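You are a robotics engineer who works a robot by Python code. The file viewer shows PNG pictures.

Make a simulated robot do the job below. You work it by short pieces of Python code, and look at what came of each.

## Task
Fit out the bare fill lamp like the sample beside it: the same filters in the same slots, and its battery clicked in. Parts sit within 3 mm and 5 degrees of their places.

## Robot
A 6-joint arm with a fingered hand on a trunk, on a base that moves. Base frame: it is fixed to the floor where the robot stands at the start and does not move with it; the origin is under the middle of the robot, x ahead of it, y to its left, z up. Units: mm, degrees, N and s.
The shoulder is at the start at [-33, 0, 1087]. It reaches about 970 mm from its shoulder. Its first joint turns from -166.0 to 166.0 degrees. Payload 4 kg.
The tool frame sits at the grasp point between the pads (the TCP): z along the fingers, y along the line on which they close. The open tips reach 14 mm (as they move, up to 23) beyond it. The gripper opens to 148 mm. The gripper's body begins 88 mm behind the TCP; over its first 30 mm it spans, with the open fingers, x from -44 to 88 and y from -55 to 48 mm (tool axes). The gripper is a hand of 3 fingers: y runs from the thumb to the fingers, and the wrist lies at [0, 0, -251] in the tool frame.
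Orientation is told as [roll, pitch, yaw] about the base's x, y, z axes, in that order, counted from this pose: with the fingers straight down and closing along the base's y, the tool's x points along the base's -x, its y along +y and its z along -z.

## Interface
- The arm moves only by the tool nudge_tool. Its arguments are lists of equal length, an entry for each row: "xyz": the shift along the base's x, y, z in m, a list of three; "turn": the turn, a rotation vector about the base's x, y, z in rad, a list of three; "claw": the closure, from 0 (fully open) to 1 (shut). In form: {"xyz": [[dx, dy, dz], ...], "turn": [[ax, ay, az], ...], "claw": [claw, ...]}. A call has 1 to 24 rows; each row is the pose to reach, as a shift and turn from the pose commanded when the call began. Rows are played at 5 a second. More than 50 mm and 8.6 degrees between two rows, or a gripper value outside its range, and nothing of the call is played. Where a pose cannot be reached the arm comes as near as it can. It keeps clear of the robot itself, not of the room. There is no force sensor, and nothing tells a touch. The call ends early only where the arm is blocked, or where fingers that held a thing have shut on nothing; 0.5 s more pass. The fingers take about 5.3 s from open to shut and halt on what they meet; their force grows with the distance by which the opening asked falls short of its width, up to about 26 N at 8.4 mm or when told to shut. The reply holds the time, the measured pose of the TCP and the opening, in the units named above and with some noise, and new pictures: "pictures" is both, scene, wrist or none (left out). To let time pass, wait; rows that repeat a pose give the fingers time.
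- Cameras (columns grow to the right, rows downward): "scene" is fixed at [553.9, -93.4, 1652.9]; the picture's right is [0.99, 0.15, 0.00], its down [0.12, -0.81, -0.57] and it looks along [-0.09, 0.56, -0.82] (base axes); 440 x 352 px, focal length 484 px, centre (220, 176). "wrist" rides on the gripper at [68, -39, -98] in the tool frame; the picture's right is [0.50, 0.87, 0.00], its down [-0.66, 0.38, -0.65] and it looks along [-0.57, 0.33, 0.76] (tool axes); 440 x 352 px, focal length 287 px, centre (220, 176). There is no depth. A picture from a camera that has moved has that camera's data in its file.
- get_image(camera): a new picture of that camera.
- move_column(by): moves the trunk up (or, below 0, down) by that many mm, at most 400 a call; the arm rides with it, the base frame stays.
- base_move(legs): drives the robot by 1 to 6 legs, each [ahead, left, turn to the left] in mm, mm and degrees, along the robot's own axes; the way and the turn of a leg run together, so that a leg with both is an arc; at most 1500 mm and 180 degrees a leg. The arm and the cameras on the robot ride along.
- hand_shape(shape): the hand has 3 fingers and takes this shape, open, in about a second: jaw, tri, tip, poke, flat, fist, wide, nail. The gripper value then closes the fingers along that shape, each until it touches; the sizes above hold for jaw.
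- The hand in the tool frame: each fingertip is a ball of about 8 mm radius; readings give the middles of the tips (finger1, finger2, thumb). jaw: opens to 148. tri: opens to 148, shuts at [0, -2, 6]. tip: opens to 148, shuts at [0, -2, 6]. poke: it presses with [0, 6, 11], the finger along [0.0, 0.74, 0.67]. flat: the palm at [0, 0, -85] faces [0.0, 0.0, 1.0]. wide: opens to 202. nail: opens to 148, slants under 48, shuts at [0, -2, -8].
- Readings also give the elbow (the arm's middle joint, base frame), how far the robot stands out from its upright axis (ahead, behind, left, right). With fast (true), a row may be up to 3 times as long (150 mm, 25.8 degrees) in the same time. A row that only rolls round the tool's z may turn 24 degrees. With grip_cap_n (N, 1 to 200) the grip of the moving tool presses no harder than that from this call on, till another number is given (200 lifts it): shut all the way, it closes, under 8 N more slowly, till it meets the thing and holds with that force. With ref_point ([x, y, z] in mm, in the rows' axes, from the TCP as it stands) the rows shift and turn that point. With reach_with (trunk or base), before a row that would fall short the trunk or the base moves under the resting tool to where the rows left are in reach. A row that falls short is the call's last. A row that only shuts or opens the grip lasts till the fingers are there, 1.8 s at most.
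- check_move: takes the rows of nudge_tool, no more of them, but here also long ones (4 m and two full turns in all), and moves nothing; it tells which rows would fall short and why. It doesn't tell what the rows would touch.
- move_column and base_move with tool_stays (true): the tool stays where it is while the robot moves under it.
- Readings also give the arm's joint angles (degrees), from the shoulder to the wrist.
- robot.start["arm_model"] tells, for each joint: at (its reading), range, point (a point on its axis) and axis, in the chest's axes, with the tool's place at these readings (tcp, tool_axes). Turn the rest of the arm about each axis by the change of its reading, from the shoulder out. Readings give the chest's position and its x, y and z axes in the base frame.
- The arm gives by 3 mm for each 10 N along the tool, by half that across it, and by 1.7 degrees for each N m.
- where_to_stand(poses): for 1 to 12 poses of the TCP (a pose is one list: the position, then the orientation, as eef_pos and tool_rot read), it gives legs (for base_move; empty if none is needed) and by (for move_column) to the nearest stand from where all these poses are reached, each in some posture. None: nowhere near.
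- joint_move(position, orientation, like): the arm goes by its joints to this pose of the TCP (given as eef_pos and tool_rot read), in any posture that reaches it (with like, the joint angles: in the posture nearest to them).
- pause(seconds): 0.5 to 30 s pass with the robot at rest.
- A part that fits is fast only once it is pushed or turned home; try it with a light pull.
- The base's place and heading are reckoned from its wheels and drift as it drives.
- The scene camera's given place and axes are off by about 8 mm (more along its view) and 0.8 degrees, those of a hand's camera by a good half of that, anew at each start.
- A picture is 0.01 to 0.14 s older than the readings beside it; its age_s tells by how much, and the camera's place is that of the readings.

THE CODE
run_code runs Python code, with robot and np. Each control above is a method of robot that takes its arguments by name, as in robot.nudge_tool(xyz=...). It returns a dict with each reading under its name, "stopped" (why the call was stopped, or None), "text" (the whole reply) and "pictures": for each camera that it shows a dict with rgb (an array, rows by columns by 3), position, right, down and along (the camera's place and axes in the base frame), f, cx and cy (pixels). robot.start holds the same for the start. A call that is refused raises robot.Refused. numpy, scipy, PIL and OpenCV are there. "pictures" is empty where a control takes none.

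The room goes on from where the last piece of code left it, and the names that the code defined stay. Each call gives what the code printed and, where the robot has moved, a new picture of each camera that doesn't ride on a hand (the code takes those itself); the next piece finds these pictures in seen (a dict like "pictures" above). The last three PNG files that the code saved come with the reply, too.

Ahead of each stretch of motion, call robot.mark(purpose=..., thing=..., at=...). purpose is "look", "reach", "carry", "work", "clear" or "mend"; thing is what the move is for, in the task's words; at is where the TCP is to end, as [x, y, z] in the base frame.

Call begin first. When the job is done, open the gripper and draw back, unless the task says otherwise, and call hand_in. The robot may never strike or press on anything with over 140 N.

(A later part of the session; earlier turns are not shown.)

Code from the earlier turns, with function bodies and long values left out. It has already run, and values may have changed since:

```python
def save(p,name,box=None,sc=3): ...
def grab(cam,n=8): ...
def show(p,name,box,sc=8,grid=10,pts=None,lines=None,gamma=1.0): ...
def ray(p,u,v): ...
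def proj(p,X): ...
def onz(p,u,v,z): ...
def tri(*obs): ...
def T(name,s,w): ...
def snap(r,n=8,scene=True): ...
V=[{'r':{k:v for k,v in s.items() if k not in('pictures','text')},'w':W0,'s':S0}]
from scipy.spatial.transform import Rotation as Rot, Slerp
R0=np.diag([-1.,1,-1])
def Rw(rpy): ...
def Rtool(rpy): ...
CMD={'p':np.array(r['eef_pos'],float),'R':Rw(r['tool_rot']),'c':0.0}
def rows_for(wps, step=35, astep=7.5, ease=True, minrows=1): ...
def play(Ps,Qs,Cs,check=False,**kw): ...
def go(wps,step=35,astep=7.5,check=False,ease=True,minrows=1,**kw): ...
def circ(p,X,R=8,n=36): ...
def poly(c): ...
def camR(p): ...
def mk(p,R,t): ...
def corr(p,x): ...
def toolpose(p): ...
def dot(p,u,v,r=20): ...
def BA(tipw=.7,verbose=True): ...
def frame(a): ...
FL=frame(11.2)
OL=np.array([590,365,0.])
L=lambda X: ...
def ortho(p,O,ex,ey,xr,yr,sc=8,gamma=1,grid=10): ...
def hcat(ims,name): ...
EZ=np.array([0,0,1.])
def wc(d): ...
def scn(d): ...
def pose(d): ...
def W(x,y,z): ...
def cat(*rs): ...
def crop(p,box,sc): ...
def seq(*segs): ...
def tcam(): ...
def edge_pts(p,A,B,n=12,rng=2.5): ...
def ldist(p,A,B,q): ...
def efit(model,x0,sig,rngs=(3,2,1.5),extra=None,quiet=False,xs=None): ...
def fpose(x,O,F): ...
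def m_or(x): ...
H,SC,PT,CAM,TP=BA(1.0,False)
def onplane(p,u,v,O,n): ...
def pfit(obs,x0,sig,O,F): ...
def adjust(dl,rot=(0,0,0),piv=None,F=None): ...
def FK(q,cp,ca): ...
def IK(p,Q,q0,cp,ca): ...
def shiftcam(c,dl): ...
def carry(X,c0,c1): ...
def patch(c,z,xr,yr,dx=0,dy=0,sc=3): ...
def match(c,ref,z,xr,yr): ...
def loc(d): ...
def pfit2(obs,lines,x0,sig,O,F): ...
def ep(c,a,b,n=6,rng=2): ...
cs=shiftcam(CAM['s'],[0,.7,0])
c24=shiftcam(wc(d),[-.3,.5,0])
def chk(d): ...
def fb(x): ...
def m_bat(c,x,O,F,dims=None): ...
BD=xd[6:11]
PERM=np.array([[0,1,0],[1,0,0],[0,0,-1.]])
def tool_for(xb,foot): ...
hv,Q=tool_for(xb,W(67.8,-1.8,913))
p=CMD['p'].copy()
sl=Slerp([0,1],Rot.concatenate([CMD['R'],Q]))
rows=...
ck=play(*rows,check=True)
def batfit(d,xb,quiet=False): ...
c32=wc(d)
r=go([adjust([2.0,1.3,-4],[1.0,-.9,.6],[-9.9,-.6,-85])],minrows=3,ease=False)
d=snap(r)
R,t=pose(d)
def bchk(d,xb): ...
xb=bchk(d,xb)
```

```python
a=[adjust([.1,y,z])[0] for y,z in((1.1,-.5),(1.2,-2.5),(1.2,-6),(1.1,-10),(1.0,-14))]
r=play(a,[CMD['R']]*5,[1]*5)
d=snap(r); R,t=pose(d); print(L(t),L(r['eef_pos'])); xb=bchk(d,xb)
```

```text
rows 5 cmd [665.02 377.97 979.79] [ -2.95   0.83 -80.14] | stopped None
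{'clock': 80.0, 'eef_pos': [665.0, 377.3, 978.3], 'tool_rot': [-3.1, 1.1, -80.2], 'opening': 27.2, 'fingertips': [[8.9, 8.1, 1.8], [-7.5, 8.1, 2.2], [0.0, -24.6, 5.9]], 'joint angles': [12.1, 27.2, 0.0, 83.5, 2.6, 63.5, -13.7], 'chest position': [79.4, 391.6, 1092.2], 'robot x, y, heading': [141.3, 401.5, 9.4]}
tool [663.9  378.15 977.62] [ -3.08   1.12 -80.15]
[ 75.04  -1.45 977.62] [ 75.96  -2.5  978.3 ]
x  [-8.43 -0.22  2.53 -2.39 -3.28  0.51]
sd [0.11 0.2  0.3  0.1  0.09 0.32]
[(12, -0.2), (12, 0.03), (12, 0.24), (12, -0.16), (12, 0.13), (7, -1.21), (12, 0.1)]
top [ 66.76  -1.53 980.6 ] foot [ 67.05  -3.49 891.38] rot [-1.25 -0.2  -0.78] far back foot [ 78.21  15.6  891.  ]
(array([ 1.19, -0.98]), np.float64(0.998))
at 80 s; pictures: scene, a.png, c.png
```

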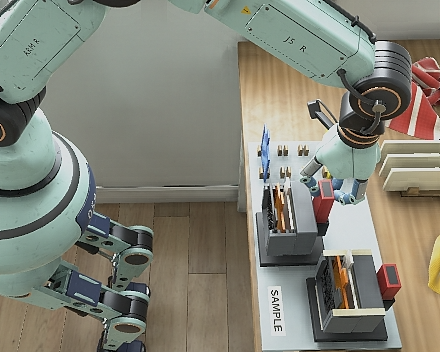

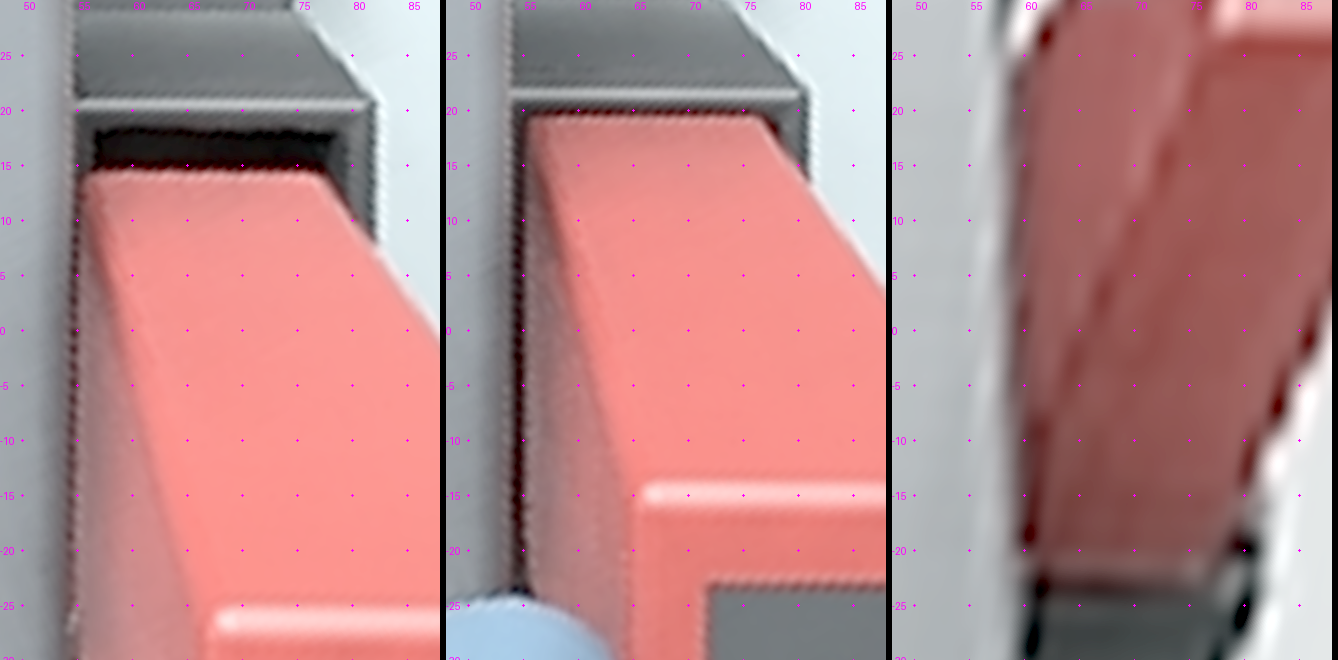

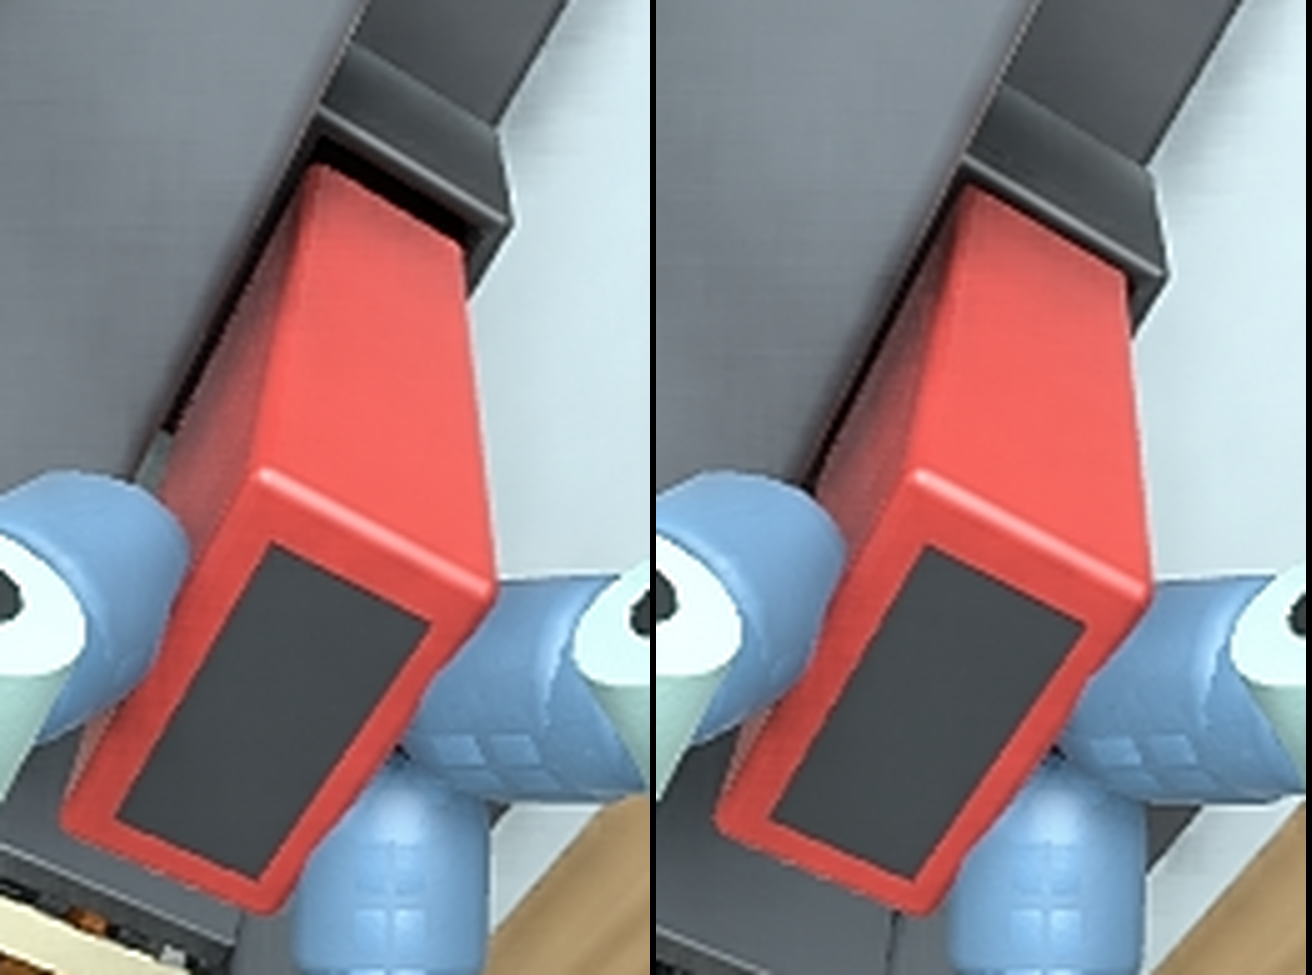

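```python
robot.mark(purpose='work',thing='battery',at=(CMD['p']-[0,0,30]).tolist())
r=go([adjust([-.2,.2,-29])],step=5,ease=False)
d=snap(r); R,t=pose(d); print(L(t),L(r['eef_pos']))
def lab_edges(c,x,O,F): return m_bat(c,x,O,F)[:4]
def top_edges(c,x,O,F):
    f=fpose(x,O,F); return lab_edges(c,x,O,F)
def height(d,z0,xy=(67.6,-1.8)):
    m=match(wc(d),c32,906.2,(76,85),(19.3,23)); c=shiftcam(wc(d),[m[0][0],m[0][1]+.3,0]); print(m)
    s_=dict(cs,rgb=d['s']['rgb'])
    x=efit(lambda x:lab_edges(c,x,OL,FL),[*xy,z0,0,0,0],np.array([3,3,9,.3,.3,2]),rngs=(5,3,2,1.5))
    x=efit(lambda x:lab_edges(c,x,OL,FL)+lab_edges(s_,x,OL,FL),[*xy,z0,0,0,0],np.array([3,3,9,.3,.3,2]),rngs=(1.5,1.2,1),xs=x)
    show(s_,'s.png',(290,175,410,315),8,lines=[(proj(k,A),proj(k,B)) for k,A,B in lab_edges(s_,x,OL,FL)])
    hcat([crop(V[k]['w'],(150,10,280,205),5) for k in(-2,-1)],'c.png')
    return x
x=height(d,954)
print('sample')
xs=efit(lambda x:lab_edges(CAM[10],x,OL,FL)+lab_edges(cs,x,OL,FL),[149,-146.5,953.7,0,0,-1],np.array([3,3,9,.1,.1,2]),rngs=(1.5,1.2,1))
```

```text
rows 6 cmd [664.78 378.13 950.79] [ -2.95   0.83 -80.14] | stopped None
{'clock': 81.5, 'eef_pos': [664.4, 377.2, 954.2], 'tool_rot': [-3.0, 1.0, -80.1], 'opening': 27.9, 'fingertips': [[8.9, 8.1, 1.8], [-7.5, 8.1, 2.2], [0.0, -24.6, 5.9]], 'joint angles': [12.1, 28.9, 0.0, 84.9, 2.7, 60.3, -13.9], 'chest position': [79.1, 391.6, 1092.2], 'robot x, y, heading': [141.3, 401.5, 9.4]}
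tool [664.2  377.94 952.82] [ -2.98   1.09 -80.13]
[ 75.3   -1.72 952.82] [ 75.35  -2.48 954.2 ]
(array([ 0.9 , -1.38]), np.float64(0.995))
x  [ 67.7   -2.41 957.04   0.02  -0.01  -0.24]
sd [0.11 0.26 0.41 0.28 0.29 0.34]
[(12, -0.0), (12, 0.0), (12, 0.0), (12, -0.0)]
x  [ 67.53  -1.98 957.73   0.34   0.02  -0.22]
sd [0.07 0.12 0.2  0.32 0.29 0.35]
[(12, 0.17), (12, -0.08), (12, 0.12), (12, -0.1), (12, -0.35), (4, -0.23), (12, -0.11), (11, -0.09)]
sample
x  [ 149.18 -145.98  955.14   -0.01   -0.01   -0.6 ]
sd [0.19 0.15 0.17 0.1  0.1  0.84]
[(12, -0.29), (12, 0.13), (12, 0.01), (12, 0.06), (12, 0.08), (12, 0.08), (12, -0.01), (12, -0.07)]
at 81 s; pictures: scene, s.png, c.png
```

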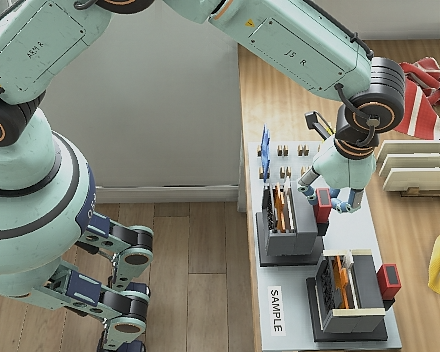

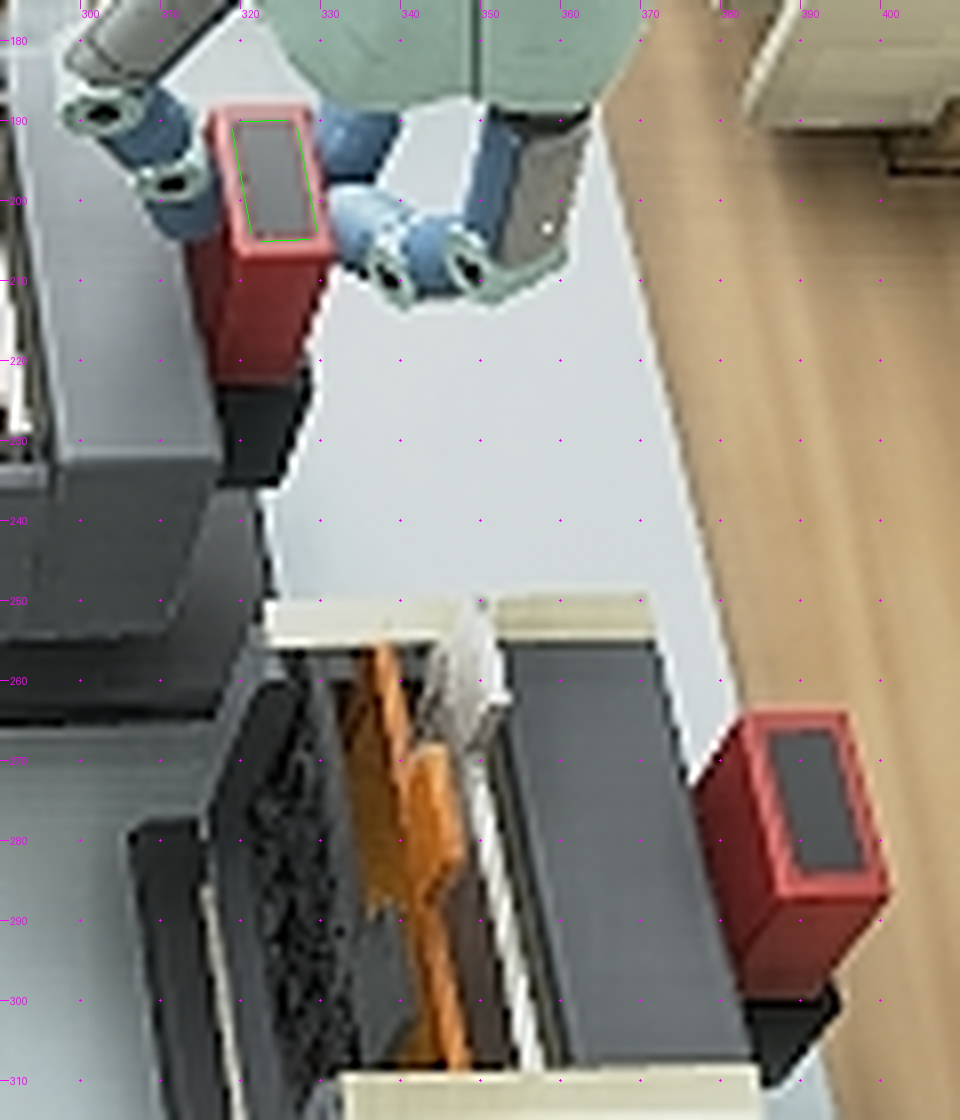

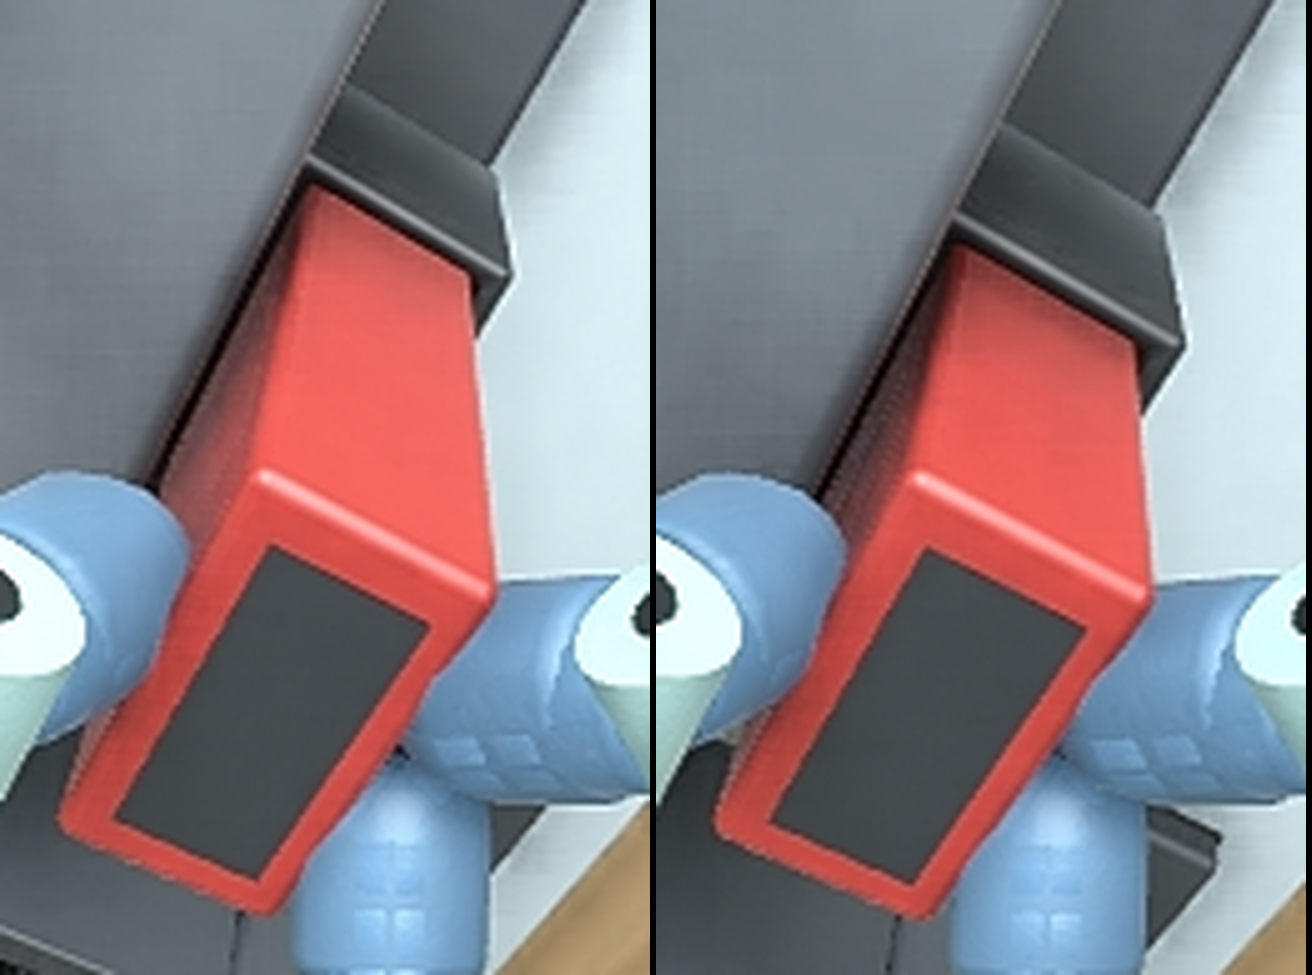

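```python
r=go([adjust([0,.2,-6])],step=2.1,ease=False)
d=snap(r); R,t=pose(d); print(L(t),L(r['eef_pos'])); x=height(d,955)
```

```text
rows 3 cmd [664.74 378.32 944.79] [ -2.95   0.83 -80.14] | stopped None
{'clock': 82.2, 'eef_pos': [665.4, 377.8, 950.9], 'tool_rot': [-2.9, 1.1, -80.2], 'opening': 28.1, 'fingertips': [[8.9, 8.1, 1.8], [-7.5, 8.1, 2.2], [0.0, -24.6, 5.9]], 'joint angles': [12.0, 29.3, 0.0, 84.9, 2.7, 59.9, -13.8], 'chest position': [76.8, 392.9, 1091.3], 'robot x, y, heading': [141.3, 401.5, 9.4]}
tool [664.09 377.51 949.14] [ -2.92   1.02 -80.16]
[ 75.11  -2.12 949.14] [ 76.45  -2.09 950.9 ]
(array([ 1.64, -0.85]), np.float64(0.996))
x  [ 68.3   -2.24 953.69  -0.01   0.01  -0.25]
sd [0.11 0.26 0.41 0.28 0.29 0.34]
[(12, 0.02), (12, -0.02), (12, -0.01), (12, 0.01)]
x  [ 68.13  -1.82 954.35   0.3    0.05  -0.21]
sd [0.07 0.12 0.2  0.3  0.3  0.35]
[(12, 0.17), (12, -0.11), (12, 0.11), (12, -0.09), (12, -0.23), (4, -0.15), (12, -0.12), (11, -0.07)]
at 82 s; pictures: scene, s.png, c.png
```

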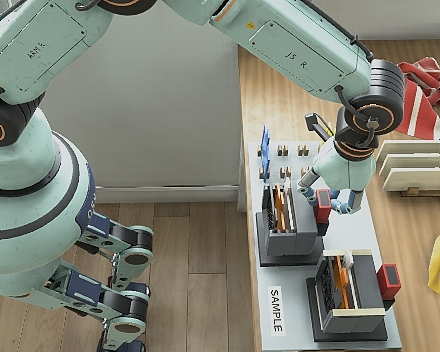

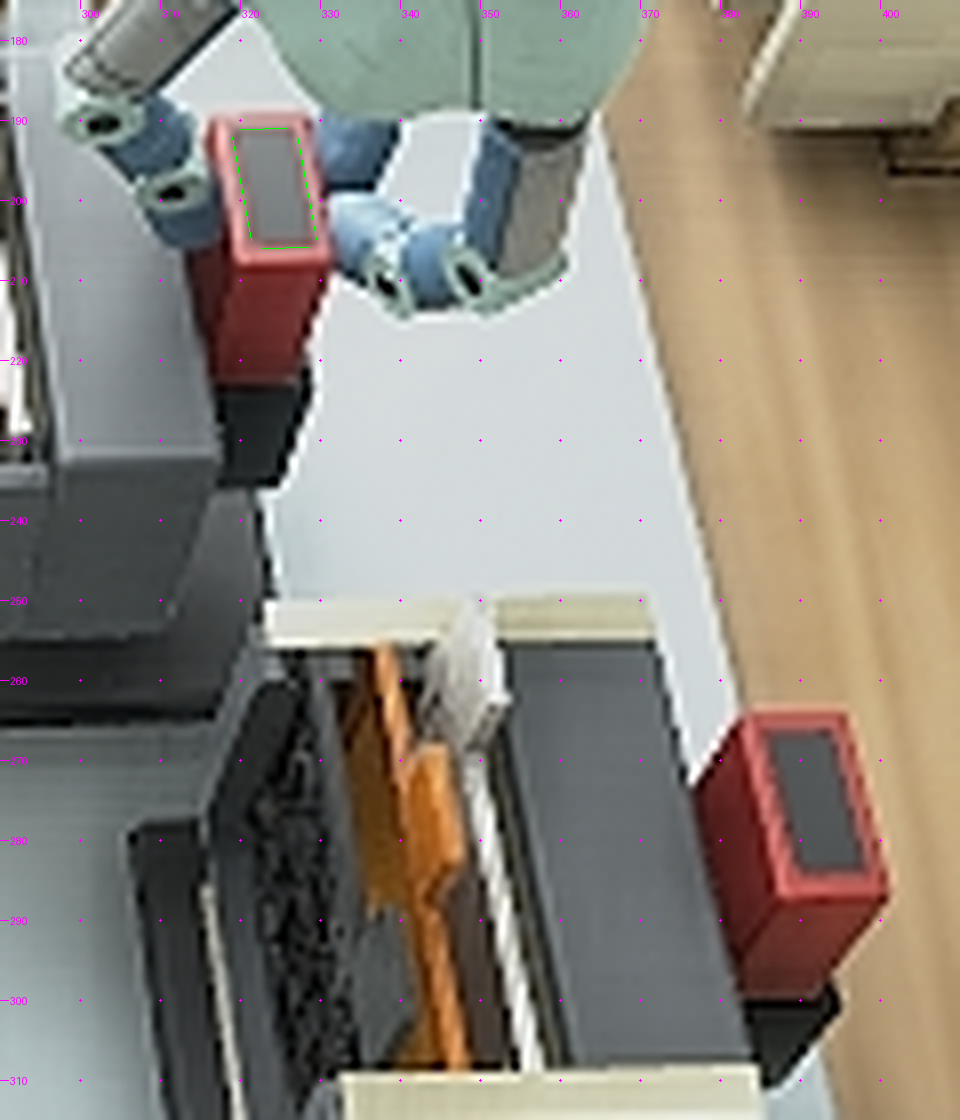

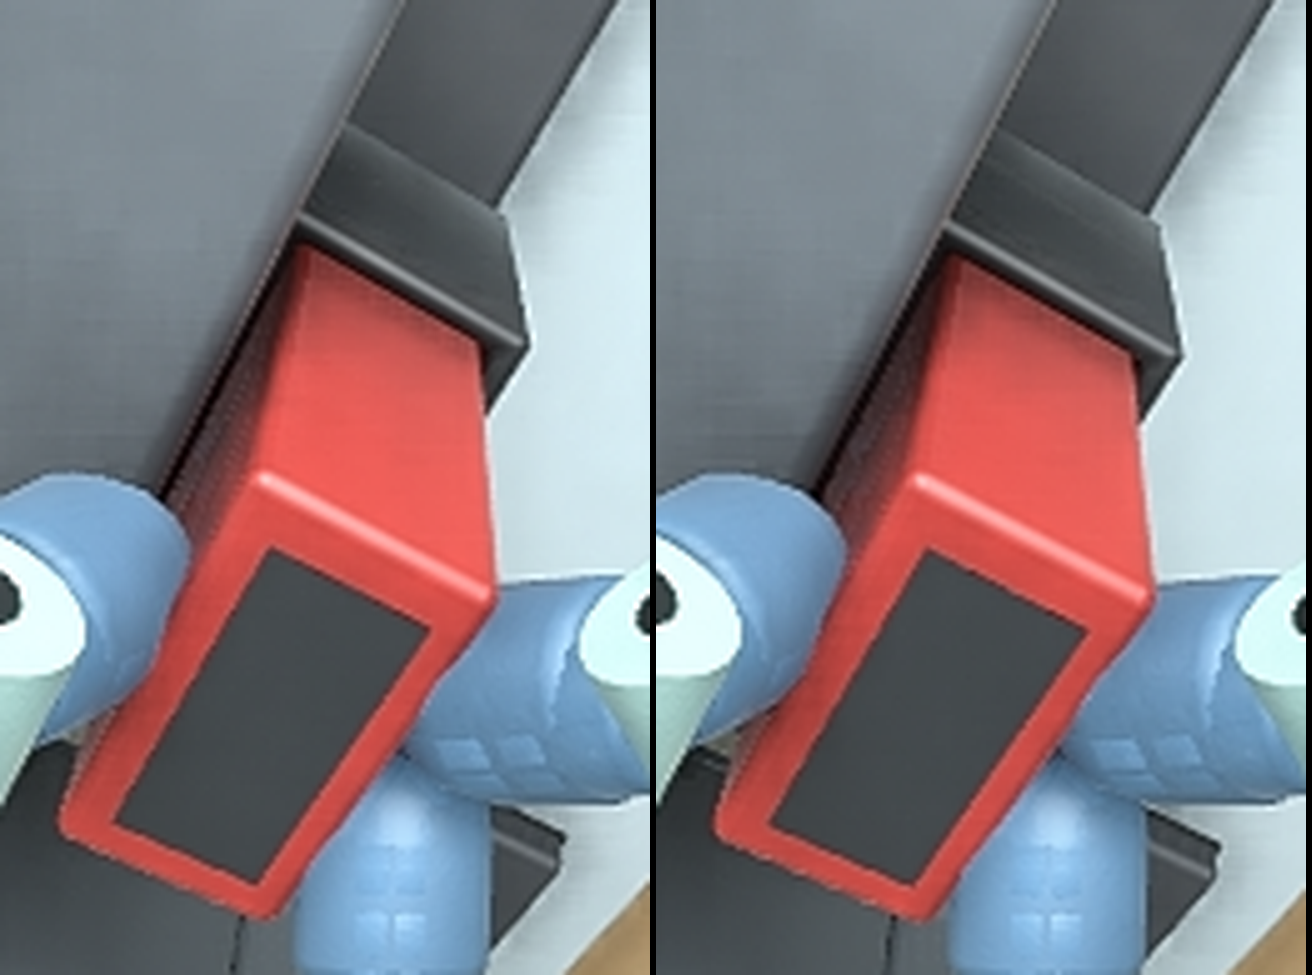

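```python
robot.mark(purpose='work',thing='battery',at=(CMD['p']+[0,0,8.2]).tolist())
a=[CMD['p']+[0,0,z] for z in(3,5.5,7,8.2)]
r=play(a,[CMD['R']]*4,[1]*4)
d=snap(r); R,t=pose(d); print(L(t),L(r['eef_pos'])); x=height(d,955)
```

```text
rows 4 cmd [664.74 378.32 952.99] [ -2.95   0.83 -80.14] | stopped None
{'clock': 83.1, 'eef_pos': [665.0, 378.2, 950.6], 'tool_rot': [-3.1, 1.2, -80.0], 'opening': 27.7, 'fingertips': [[8.9, 8.1, 1.8], [-7.5, 8.1, 2.2], [0.0, -24.6, 5.9]], 'joint angles': [12.0, 29.1, 0.0, 84.9, 2.6, 60.2, -13.8], 'chest position': [77.7, 391.1, 1093.0], 'robot x, y, heading': [141.3, 401.5, 9.4]}
tool [664.54 377.57 950.5 ] [ -3.24   1.14 -80.12]
[ 75.56  -2.14 950.5 ] [ 76.14  -1.62 950.6 ]
(array([ 0.91, -0.61]), np.float64(0.997))
x  [ 68.13  -2.05 954.54  -0.04   0.01  -0.24]
sd [0.11 0.26 0.41 0.28 0.29 0.34]
[(12, 0.04), (12, -0.04), (12, -0.02), (12, 0.02)]
x  [ 68.07  -1.95 954.7    0.04   0.02  -0.28]
sd [0.07 0.12 0.19 0.24 0.29 0.34]
[(12, 0.13), (12, -0.03), (12, 0.01), (12, 0.0), (12, -0.39), (5, -0.26), (12, -0.08), (12, 0.02)]
at 83 s; pictures: scene, s.png, c.png
```

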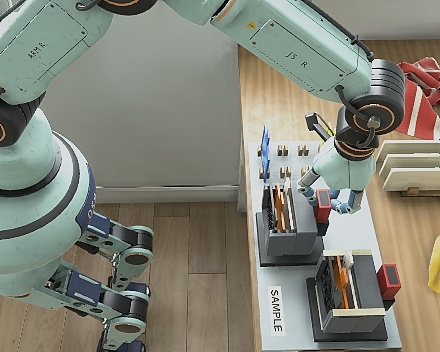

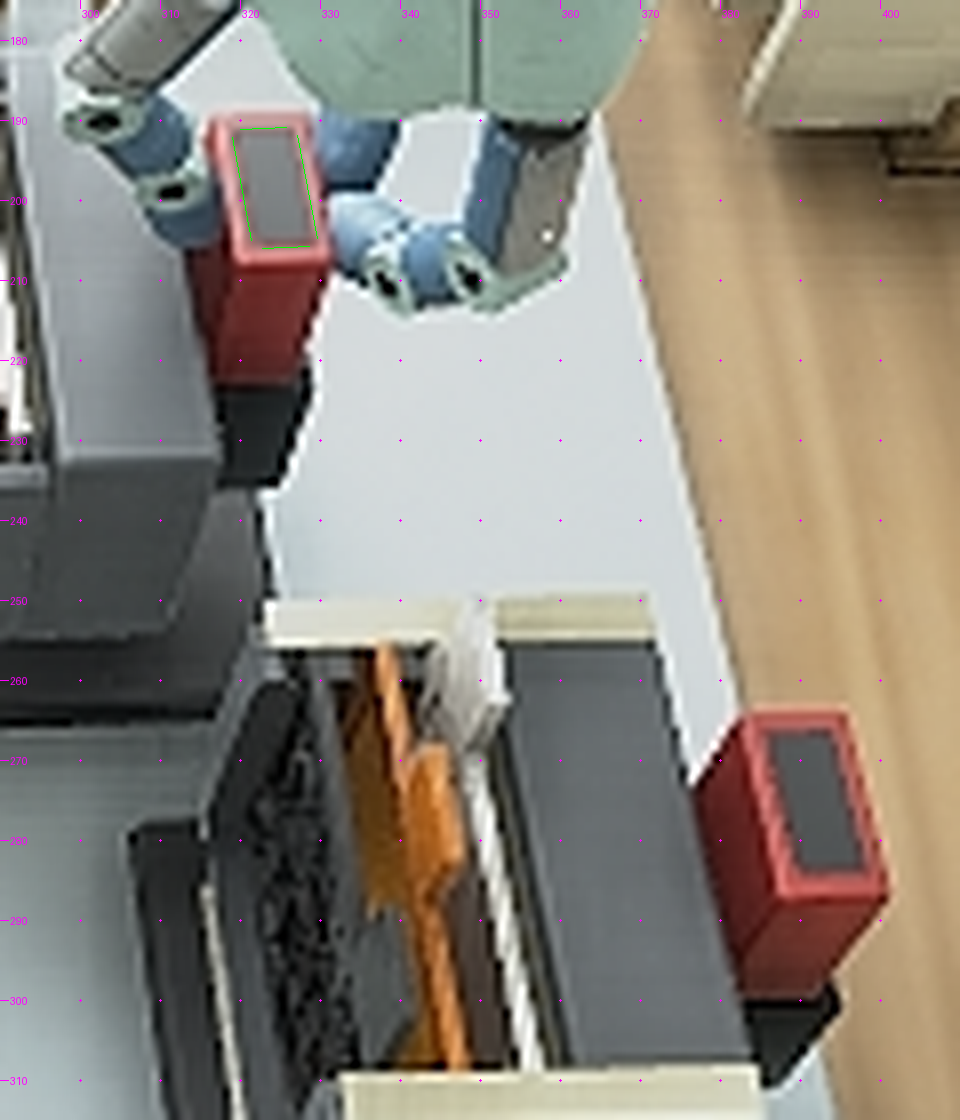

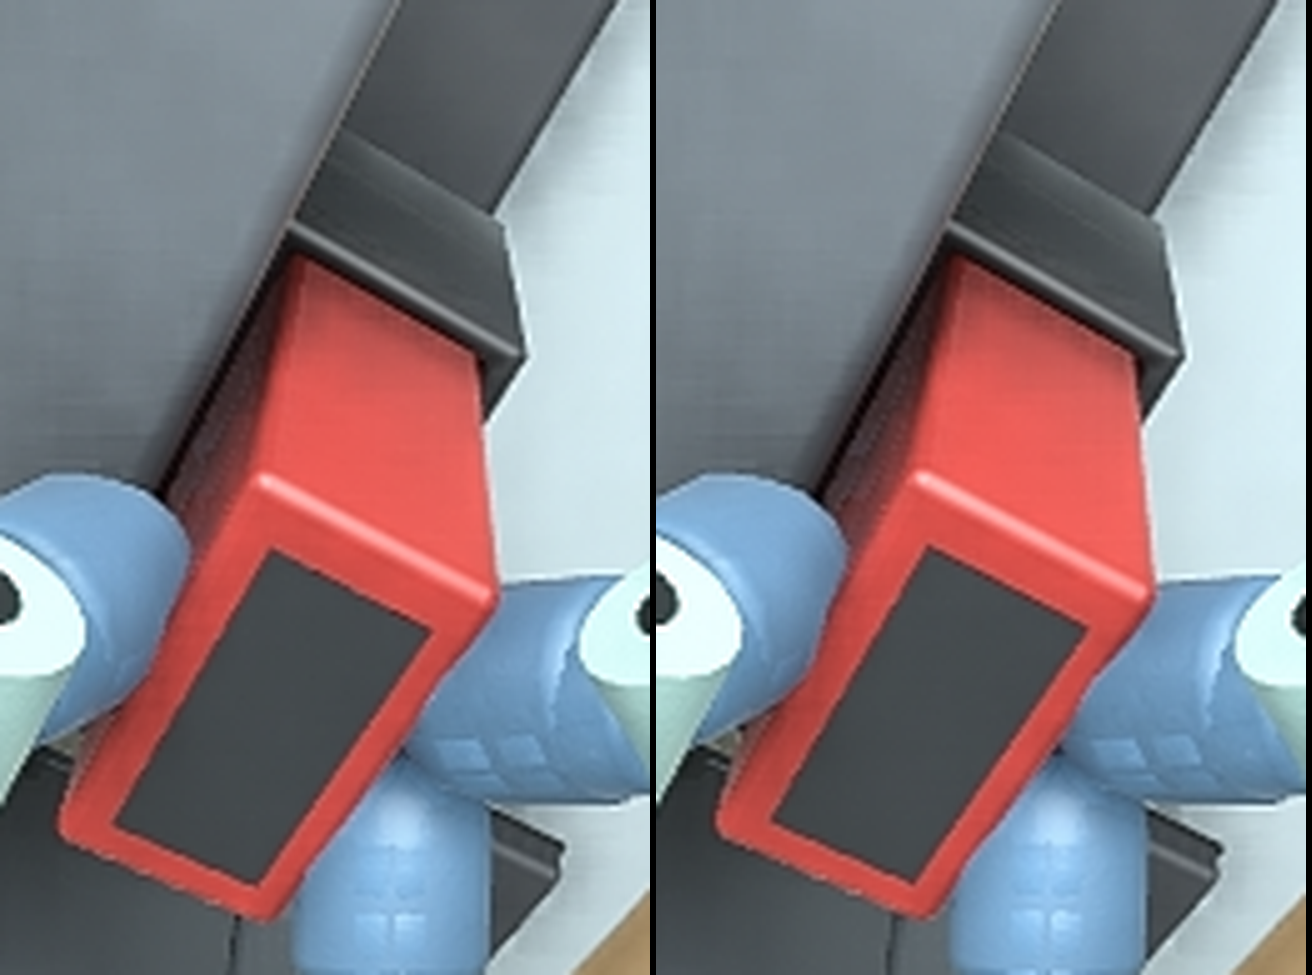

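```python
p=CMD['p']-[0,0,2.2]
E=np.array([540,400,1100.])
robot.mark(purpose='clear',thing='battery',at=E.tolist())
r=play(*seq(([(p,None,.85)],dict(ease=False)),([(None,None,.68)],dict(ease=False)),([(p+[0,0,30],None,.65)],dict(step=15,ease=False)),([(p+[-5,0,85],None,.55),(p+[-45,8,130],[0,0,-80],.35),(E,None,0)],dict(step=22))),grip_cap_n=200)
d=snap(r,12); R,t=pose(d)
show(d['s'],'s.png',(240,105,415,352),5,grid=0); save(d['w'],'w.png',None,2.7)
```

```text
rows 15 cmd [ 540.  400. 1100.] [  0.   0. -80.] | stopped None
{'clock': 87.2, 'eef_pos': [540.0, 399.5, 1100.1], 'tool_rot': [0.0, 0.0, -80.1], 'opening': 145.7, 'fingertips': [[71.4, 40.8, 6.1], [-71.0, 40.9, 5.5], [-0.6, -82.1, 6.3]], 'joint angles': [10.2, 0.4, 0.0, 103.5, 1.9, 67.1, -11.3], 'chest position': [77.6, 391.1, 1093.0], 'robot x, y, heading': [141.3, 401.5, 9.4]}
tool [ 540.42  399.71 1099.16] [ -0.05   0.17 -80.02]
at 87 s; pictures: scene, s.png, w.png
```

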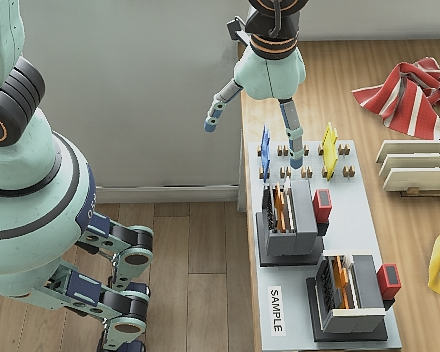

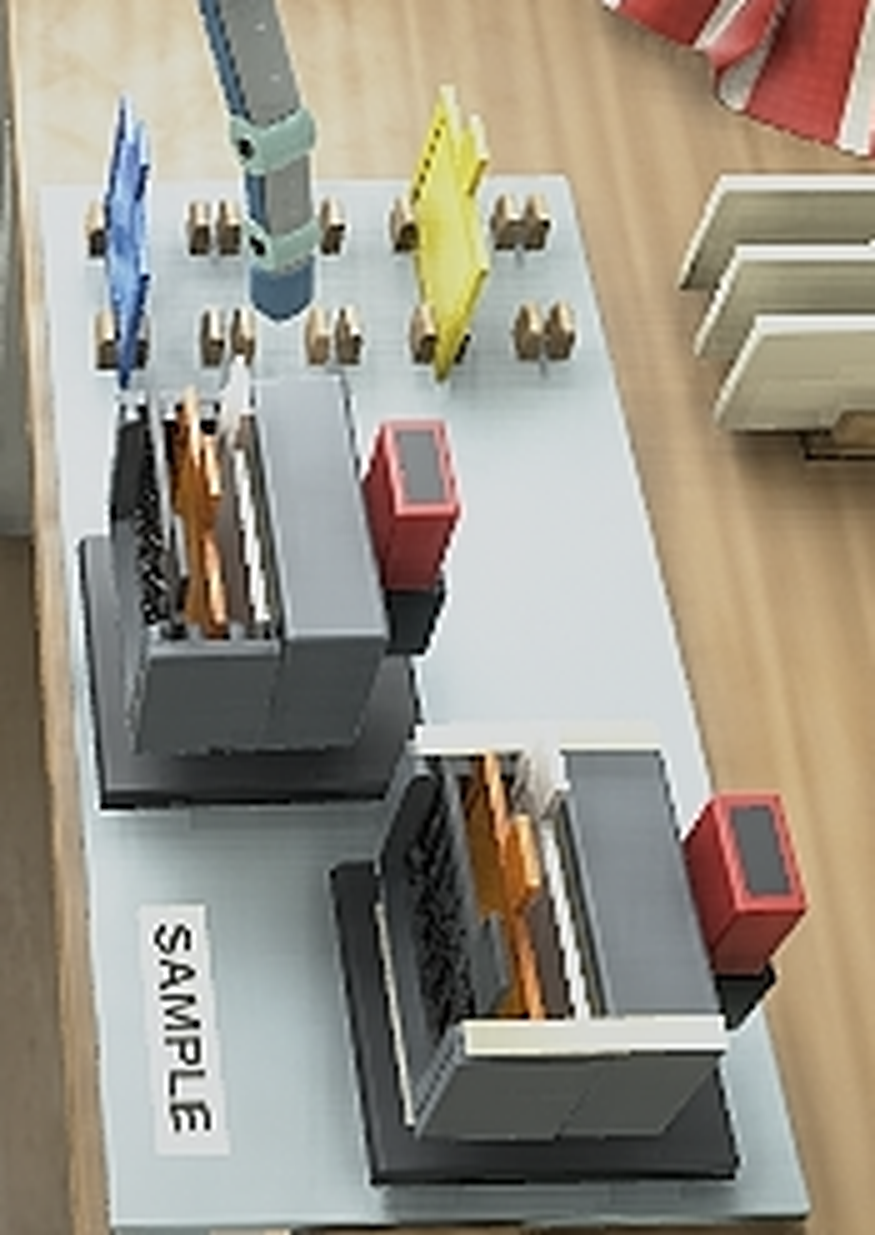

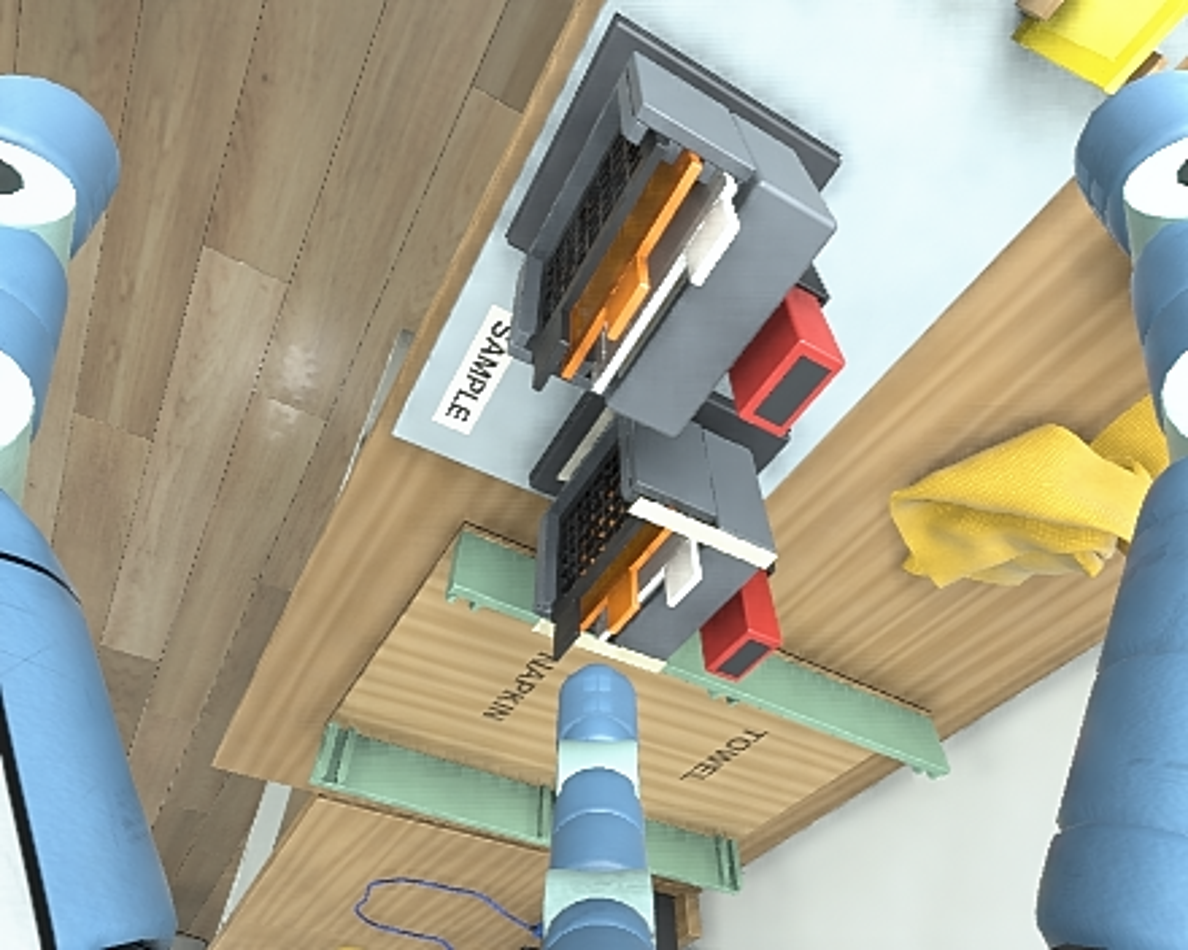

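```python
c=wc(d); s_=dict(cs,rgb=d['s']['rgb'])
for x0 in([68,-1.9,954.5,0,0,0],[149.2,-146,954.5,0,0,-.6]):
    efit(lambda x:lab_edges(c,x,OL,FL)+lab_edges(s_,x,OL,FL),x0,np.array([3,3,9,.1,.1,2]),rngs=(2,1.5,1))
def wires(cc):
    out=[]
    for ox,oy,a in((0,-1.7,0),(81.2,-145.2,-.6)):
        for sx,ty in((-18.6,-32),(-4.7,0),(9.2,32)):
            q=[W(*(np.array([ox,oy,0])+frame(a)@[sx,y,z])) for y,z in((-48,934.4),(ty-12,934.4),(ty-12,958.4),(ty+12,958.4),(ty+12,934.4),(48,934.4))]
            u=proj(cc,np.array(q)); out+=[(u[i],u[i+1]) for i in range(5)]
    return out
show(c,'w.png',(180,35,325,260),5.5,grid=0,lines=wires(c),gamma=.85); show(s_,'s.png',(255,168,405,325),7,grid=0,lines=wires(s_))
```

```text
x  [ 67.82  -1.4  954.03   0.01   0.    -0.45]
sd [0.18 0.13 0.25 0.1  0.1  0.74]
[(12, 0.09), (12, 0.03), (12, 0.09), (12, -0.12), (12, -0.15), (12, -0.03), (12, -0.03), (12, 0.06)]
x  [ 149.82 -145.34  954.4    -0.     -0.     -0.62]
sd [0.2  0.16 0.21 0.1  0.1  0.9 ]
[(12, -0.06), (12, 0.23), (12, -0.0), (12, -0.06), (12, -0.02), (12, -0.1), (12, 0.1), (12, -0.05)]
at 87 s; pictures: w.png, s.png
```

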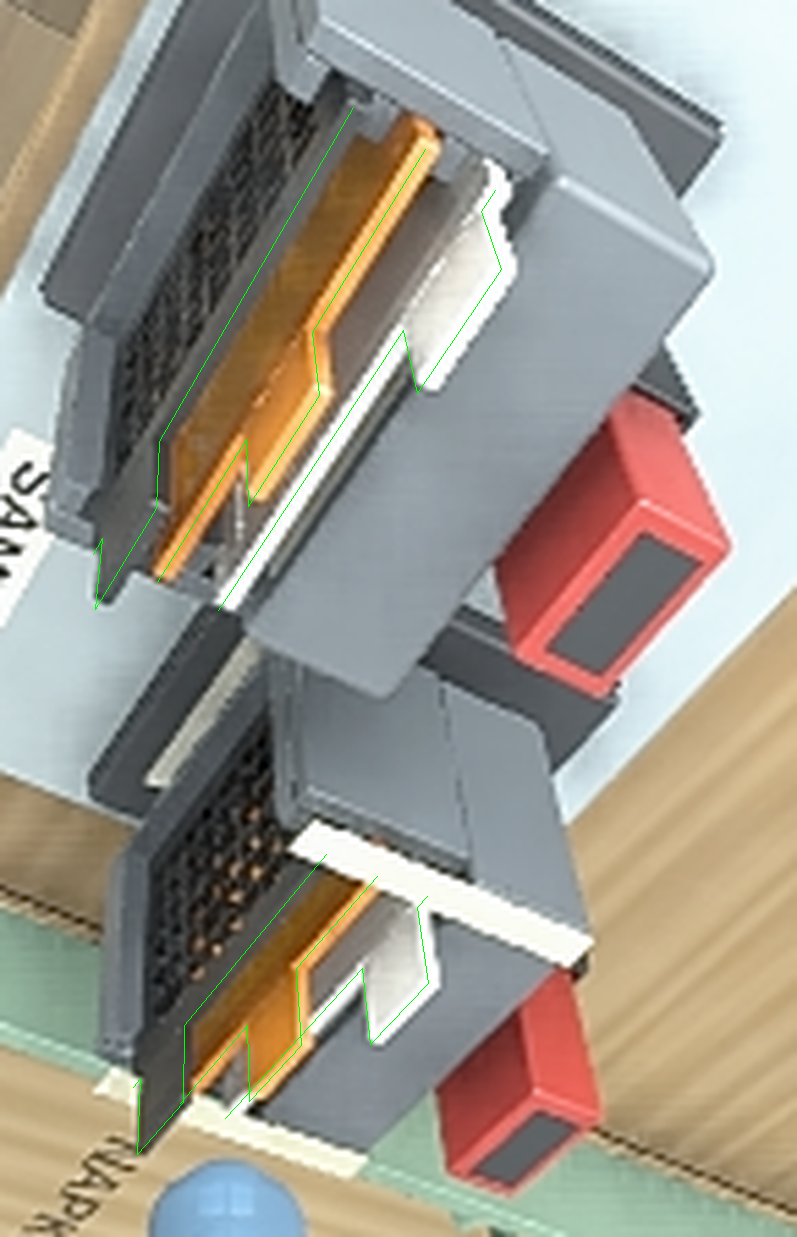

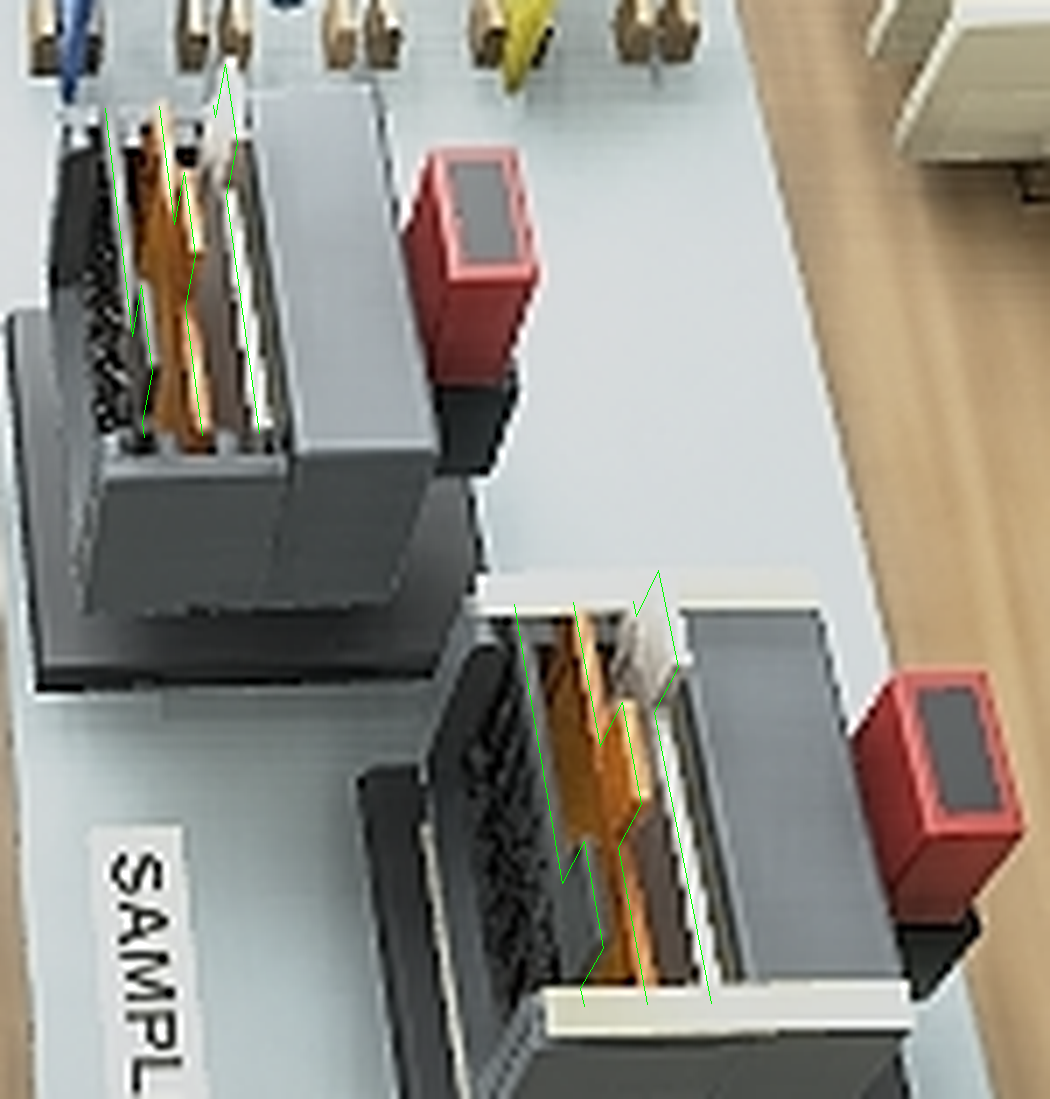

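Request:
hand_in()

```text
Handed in.
```

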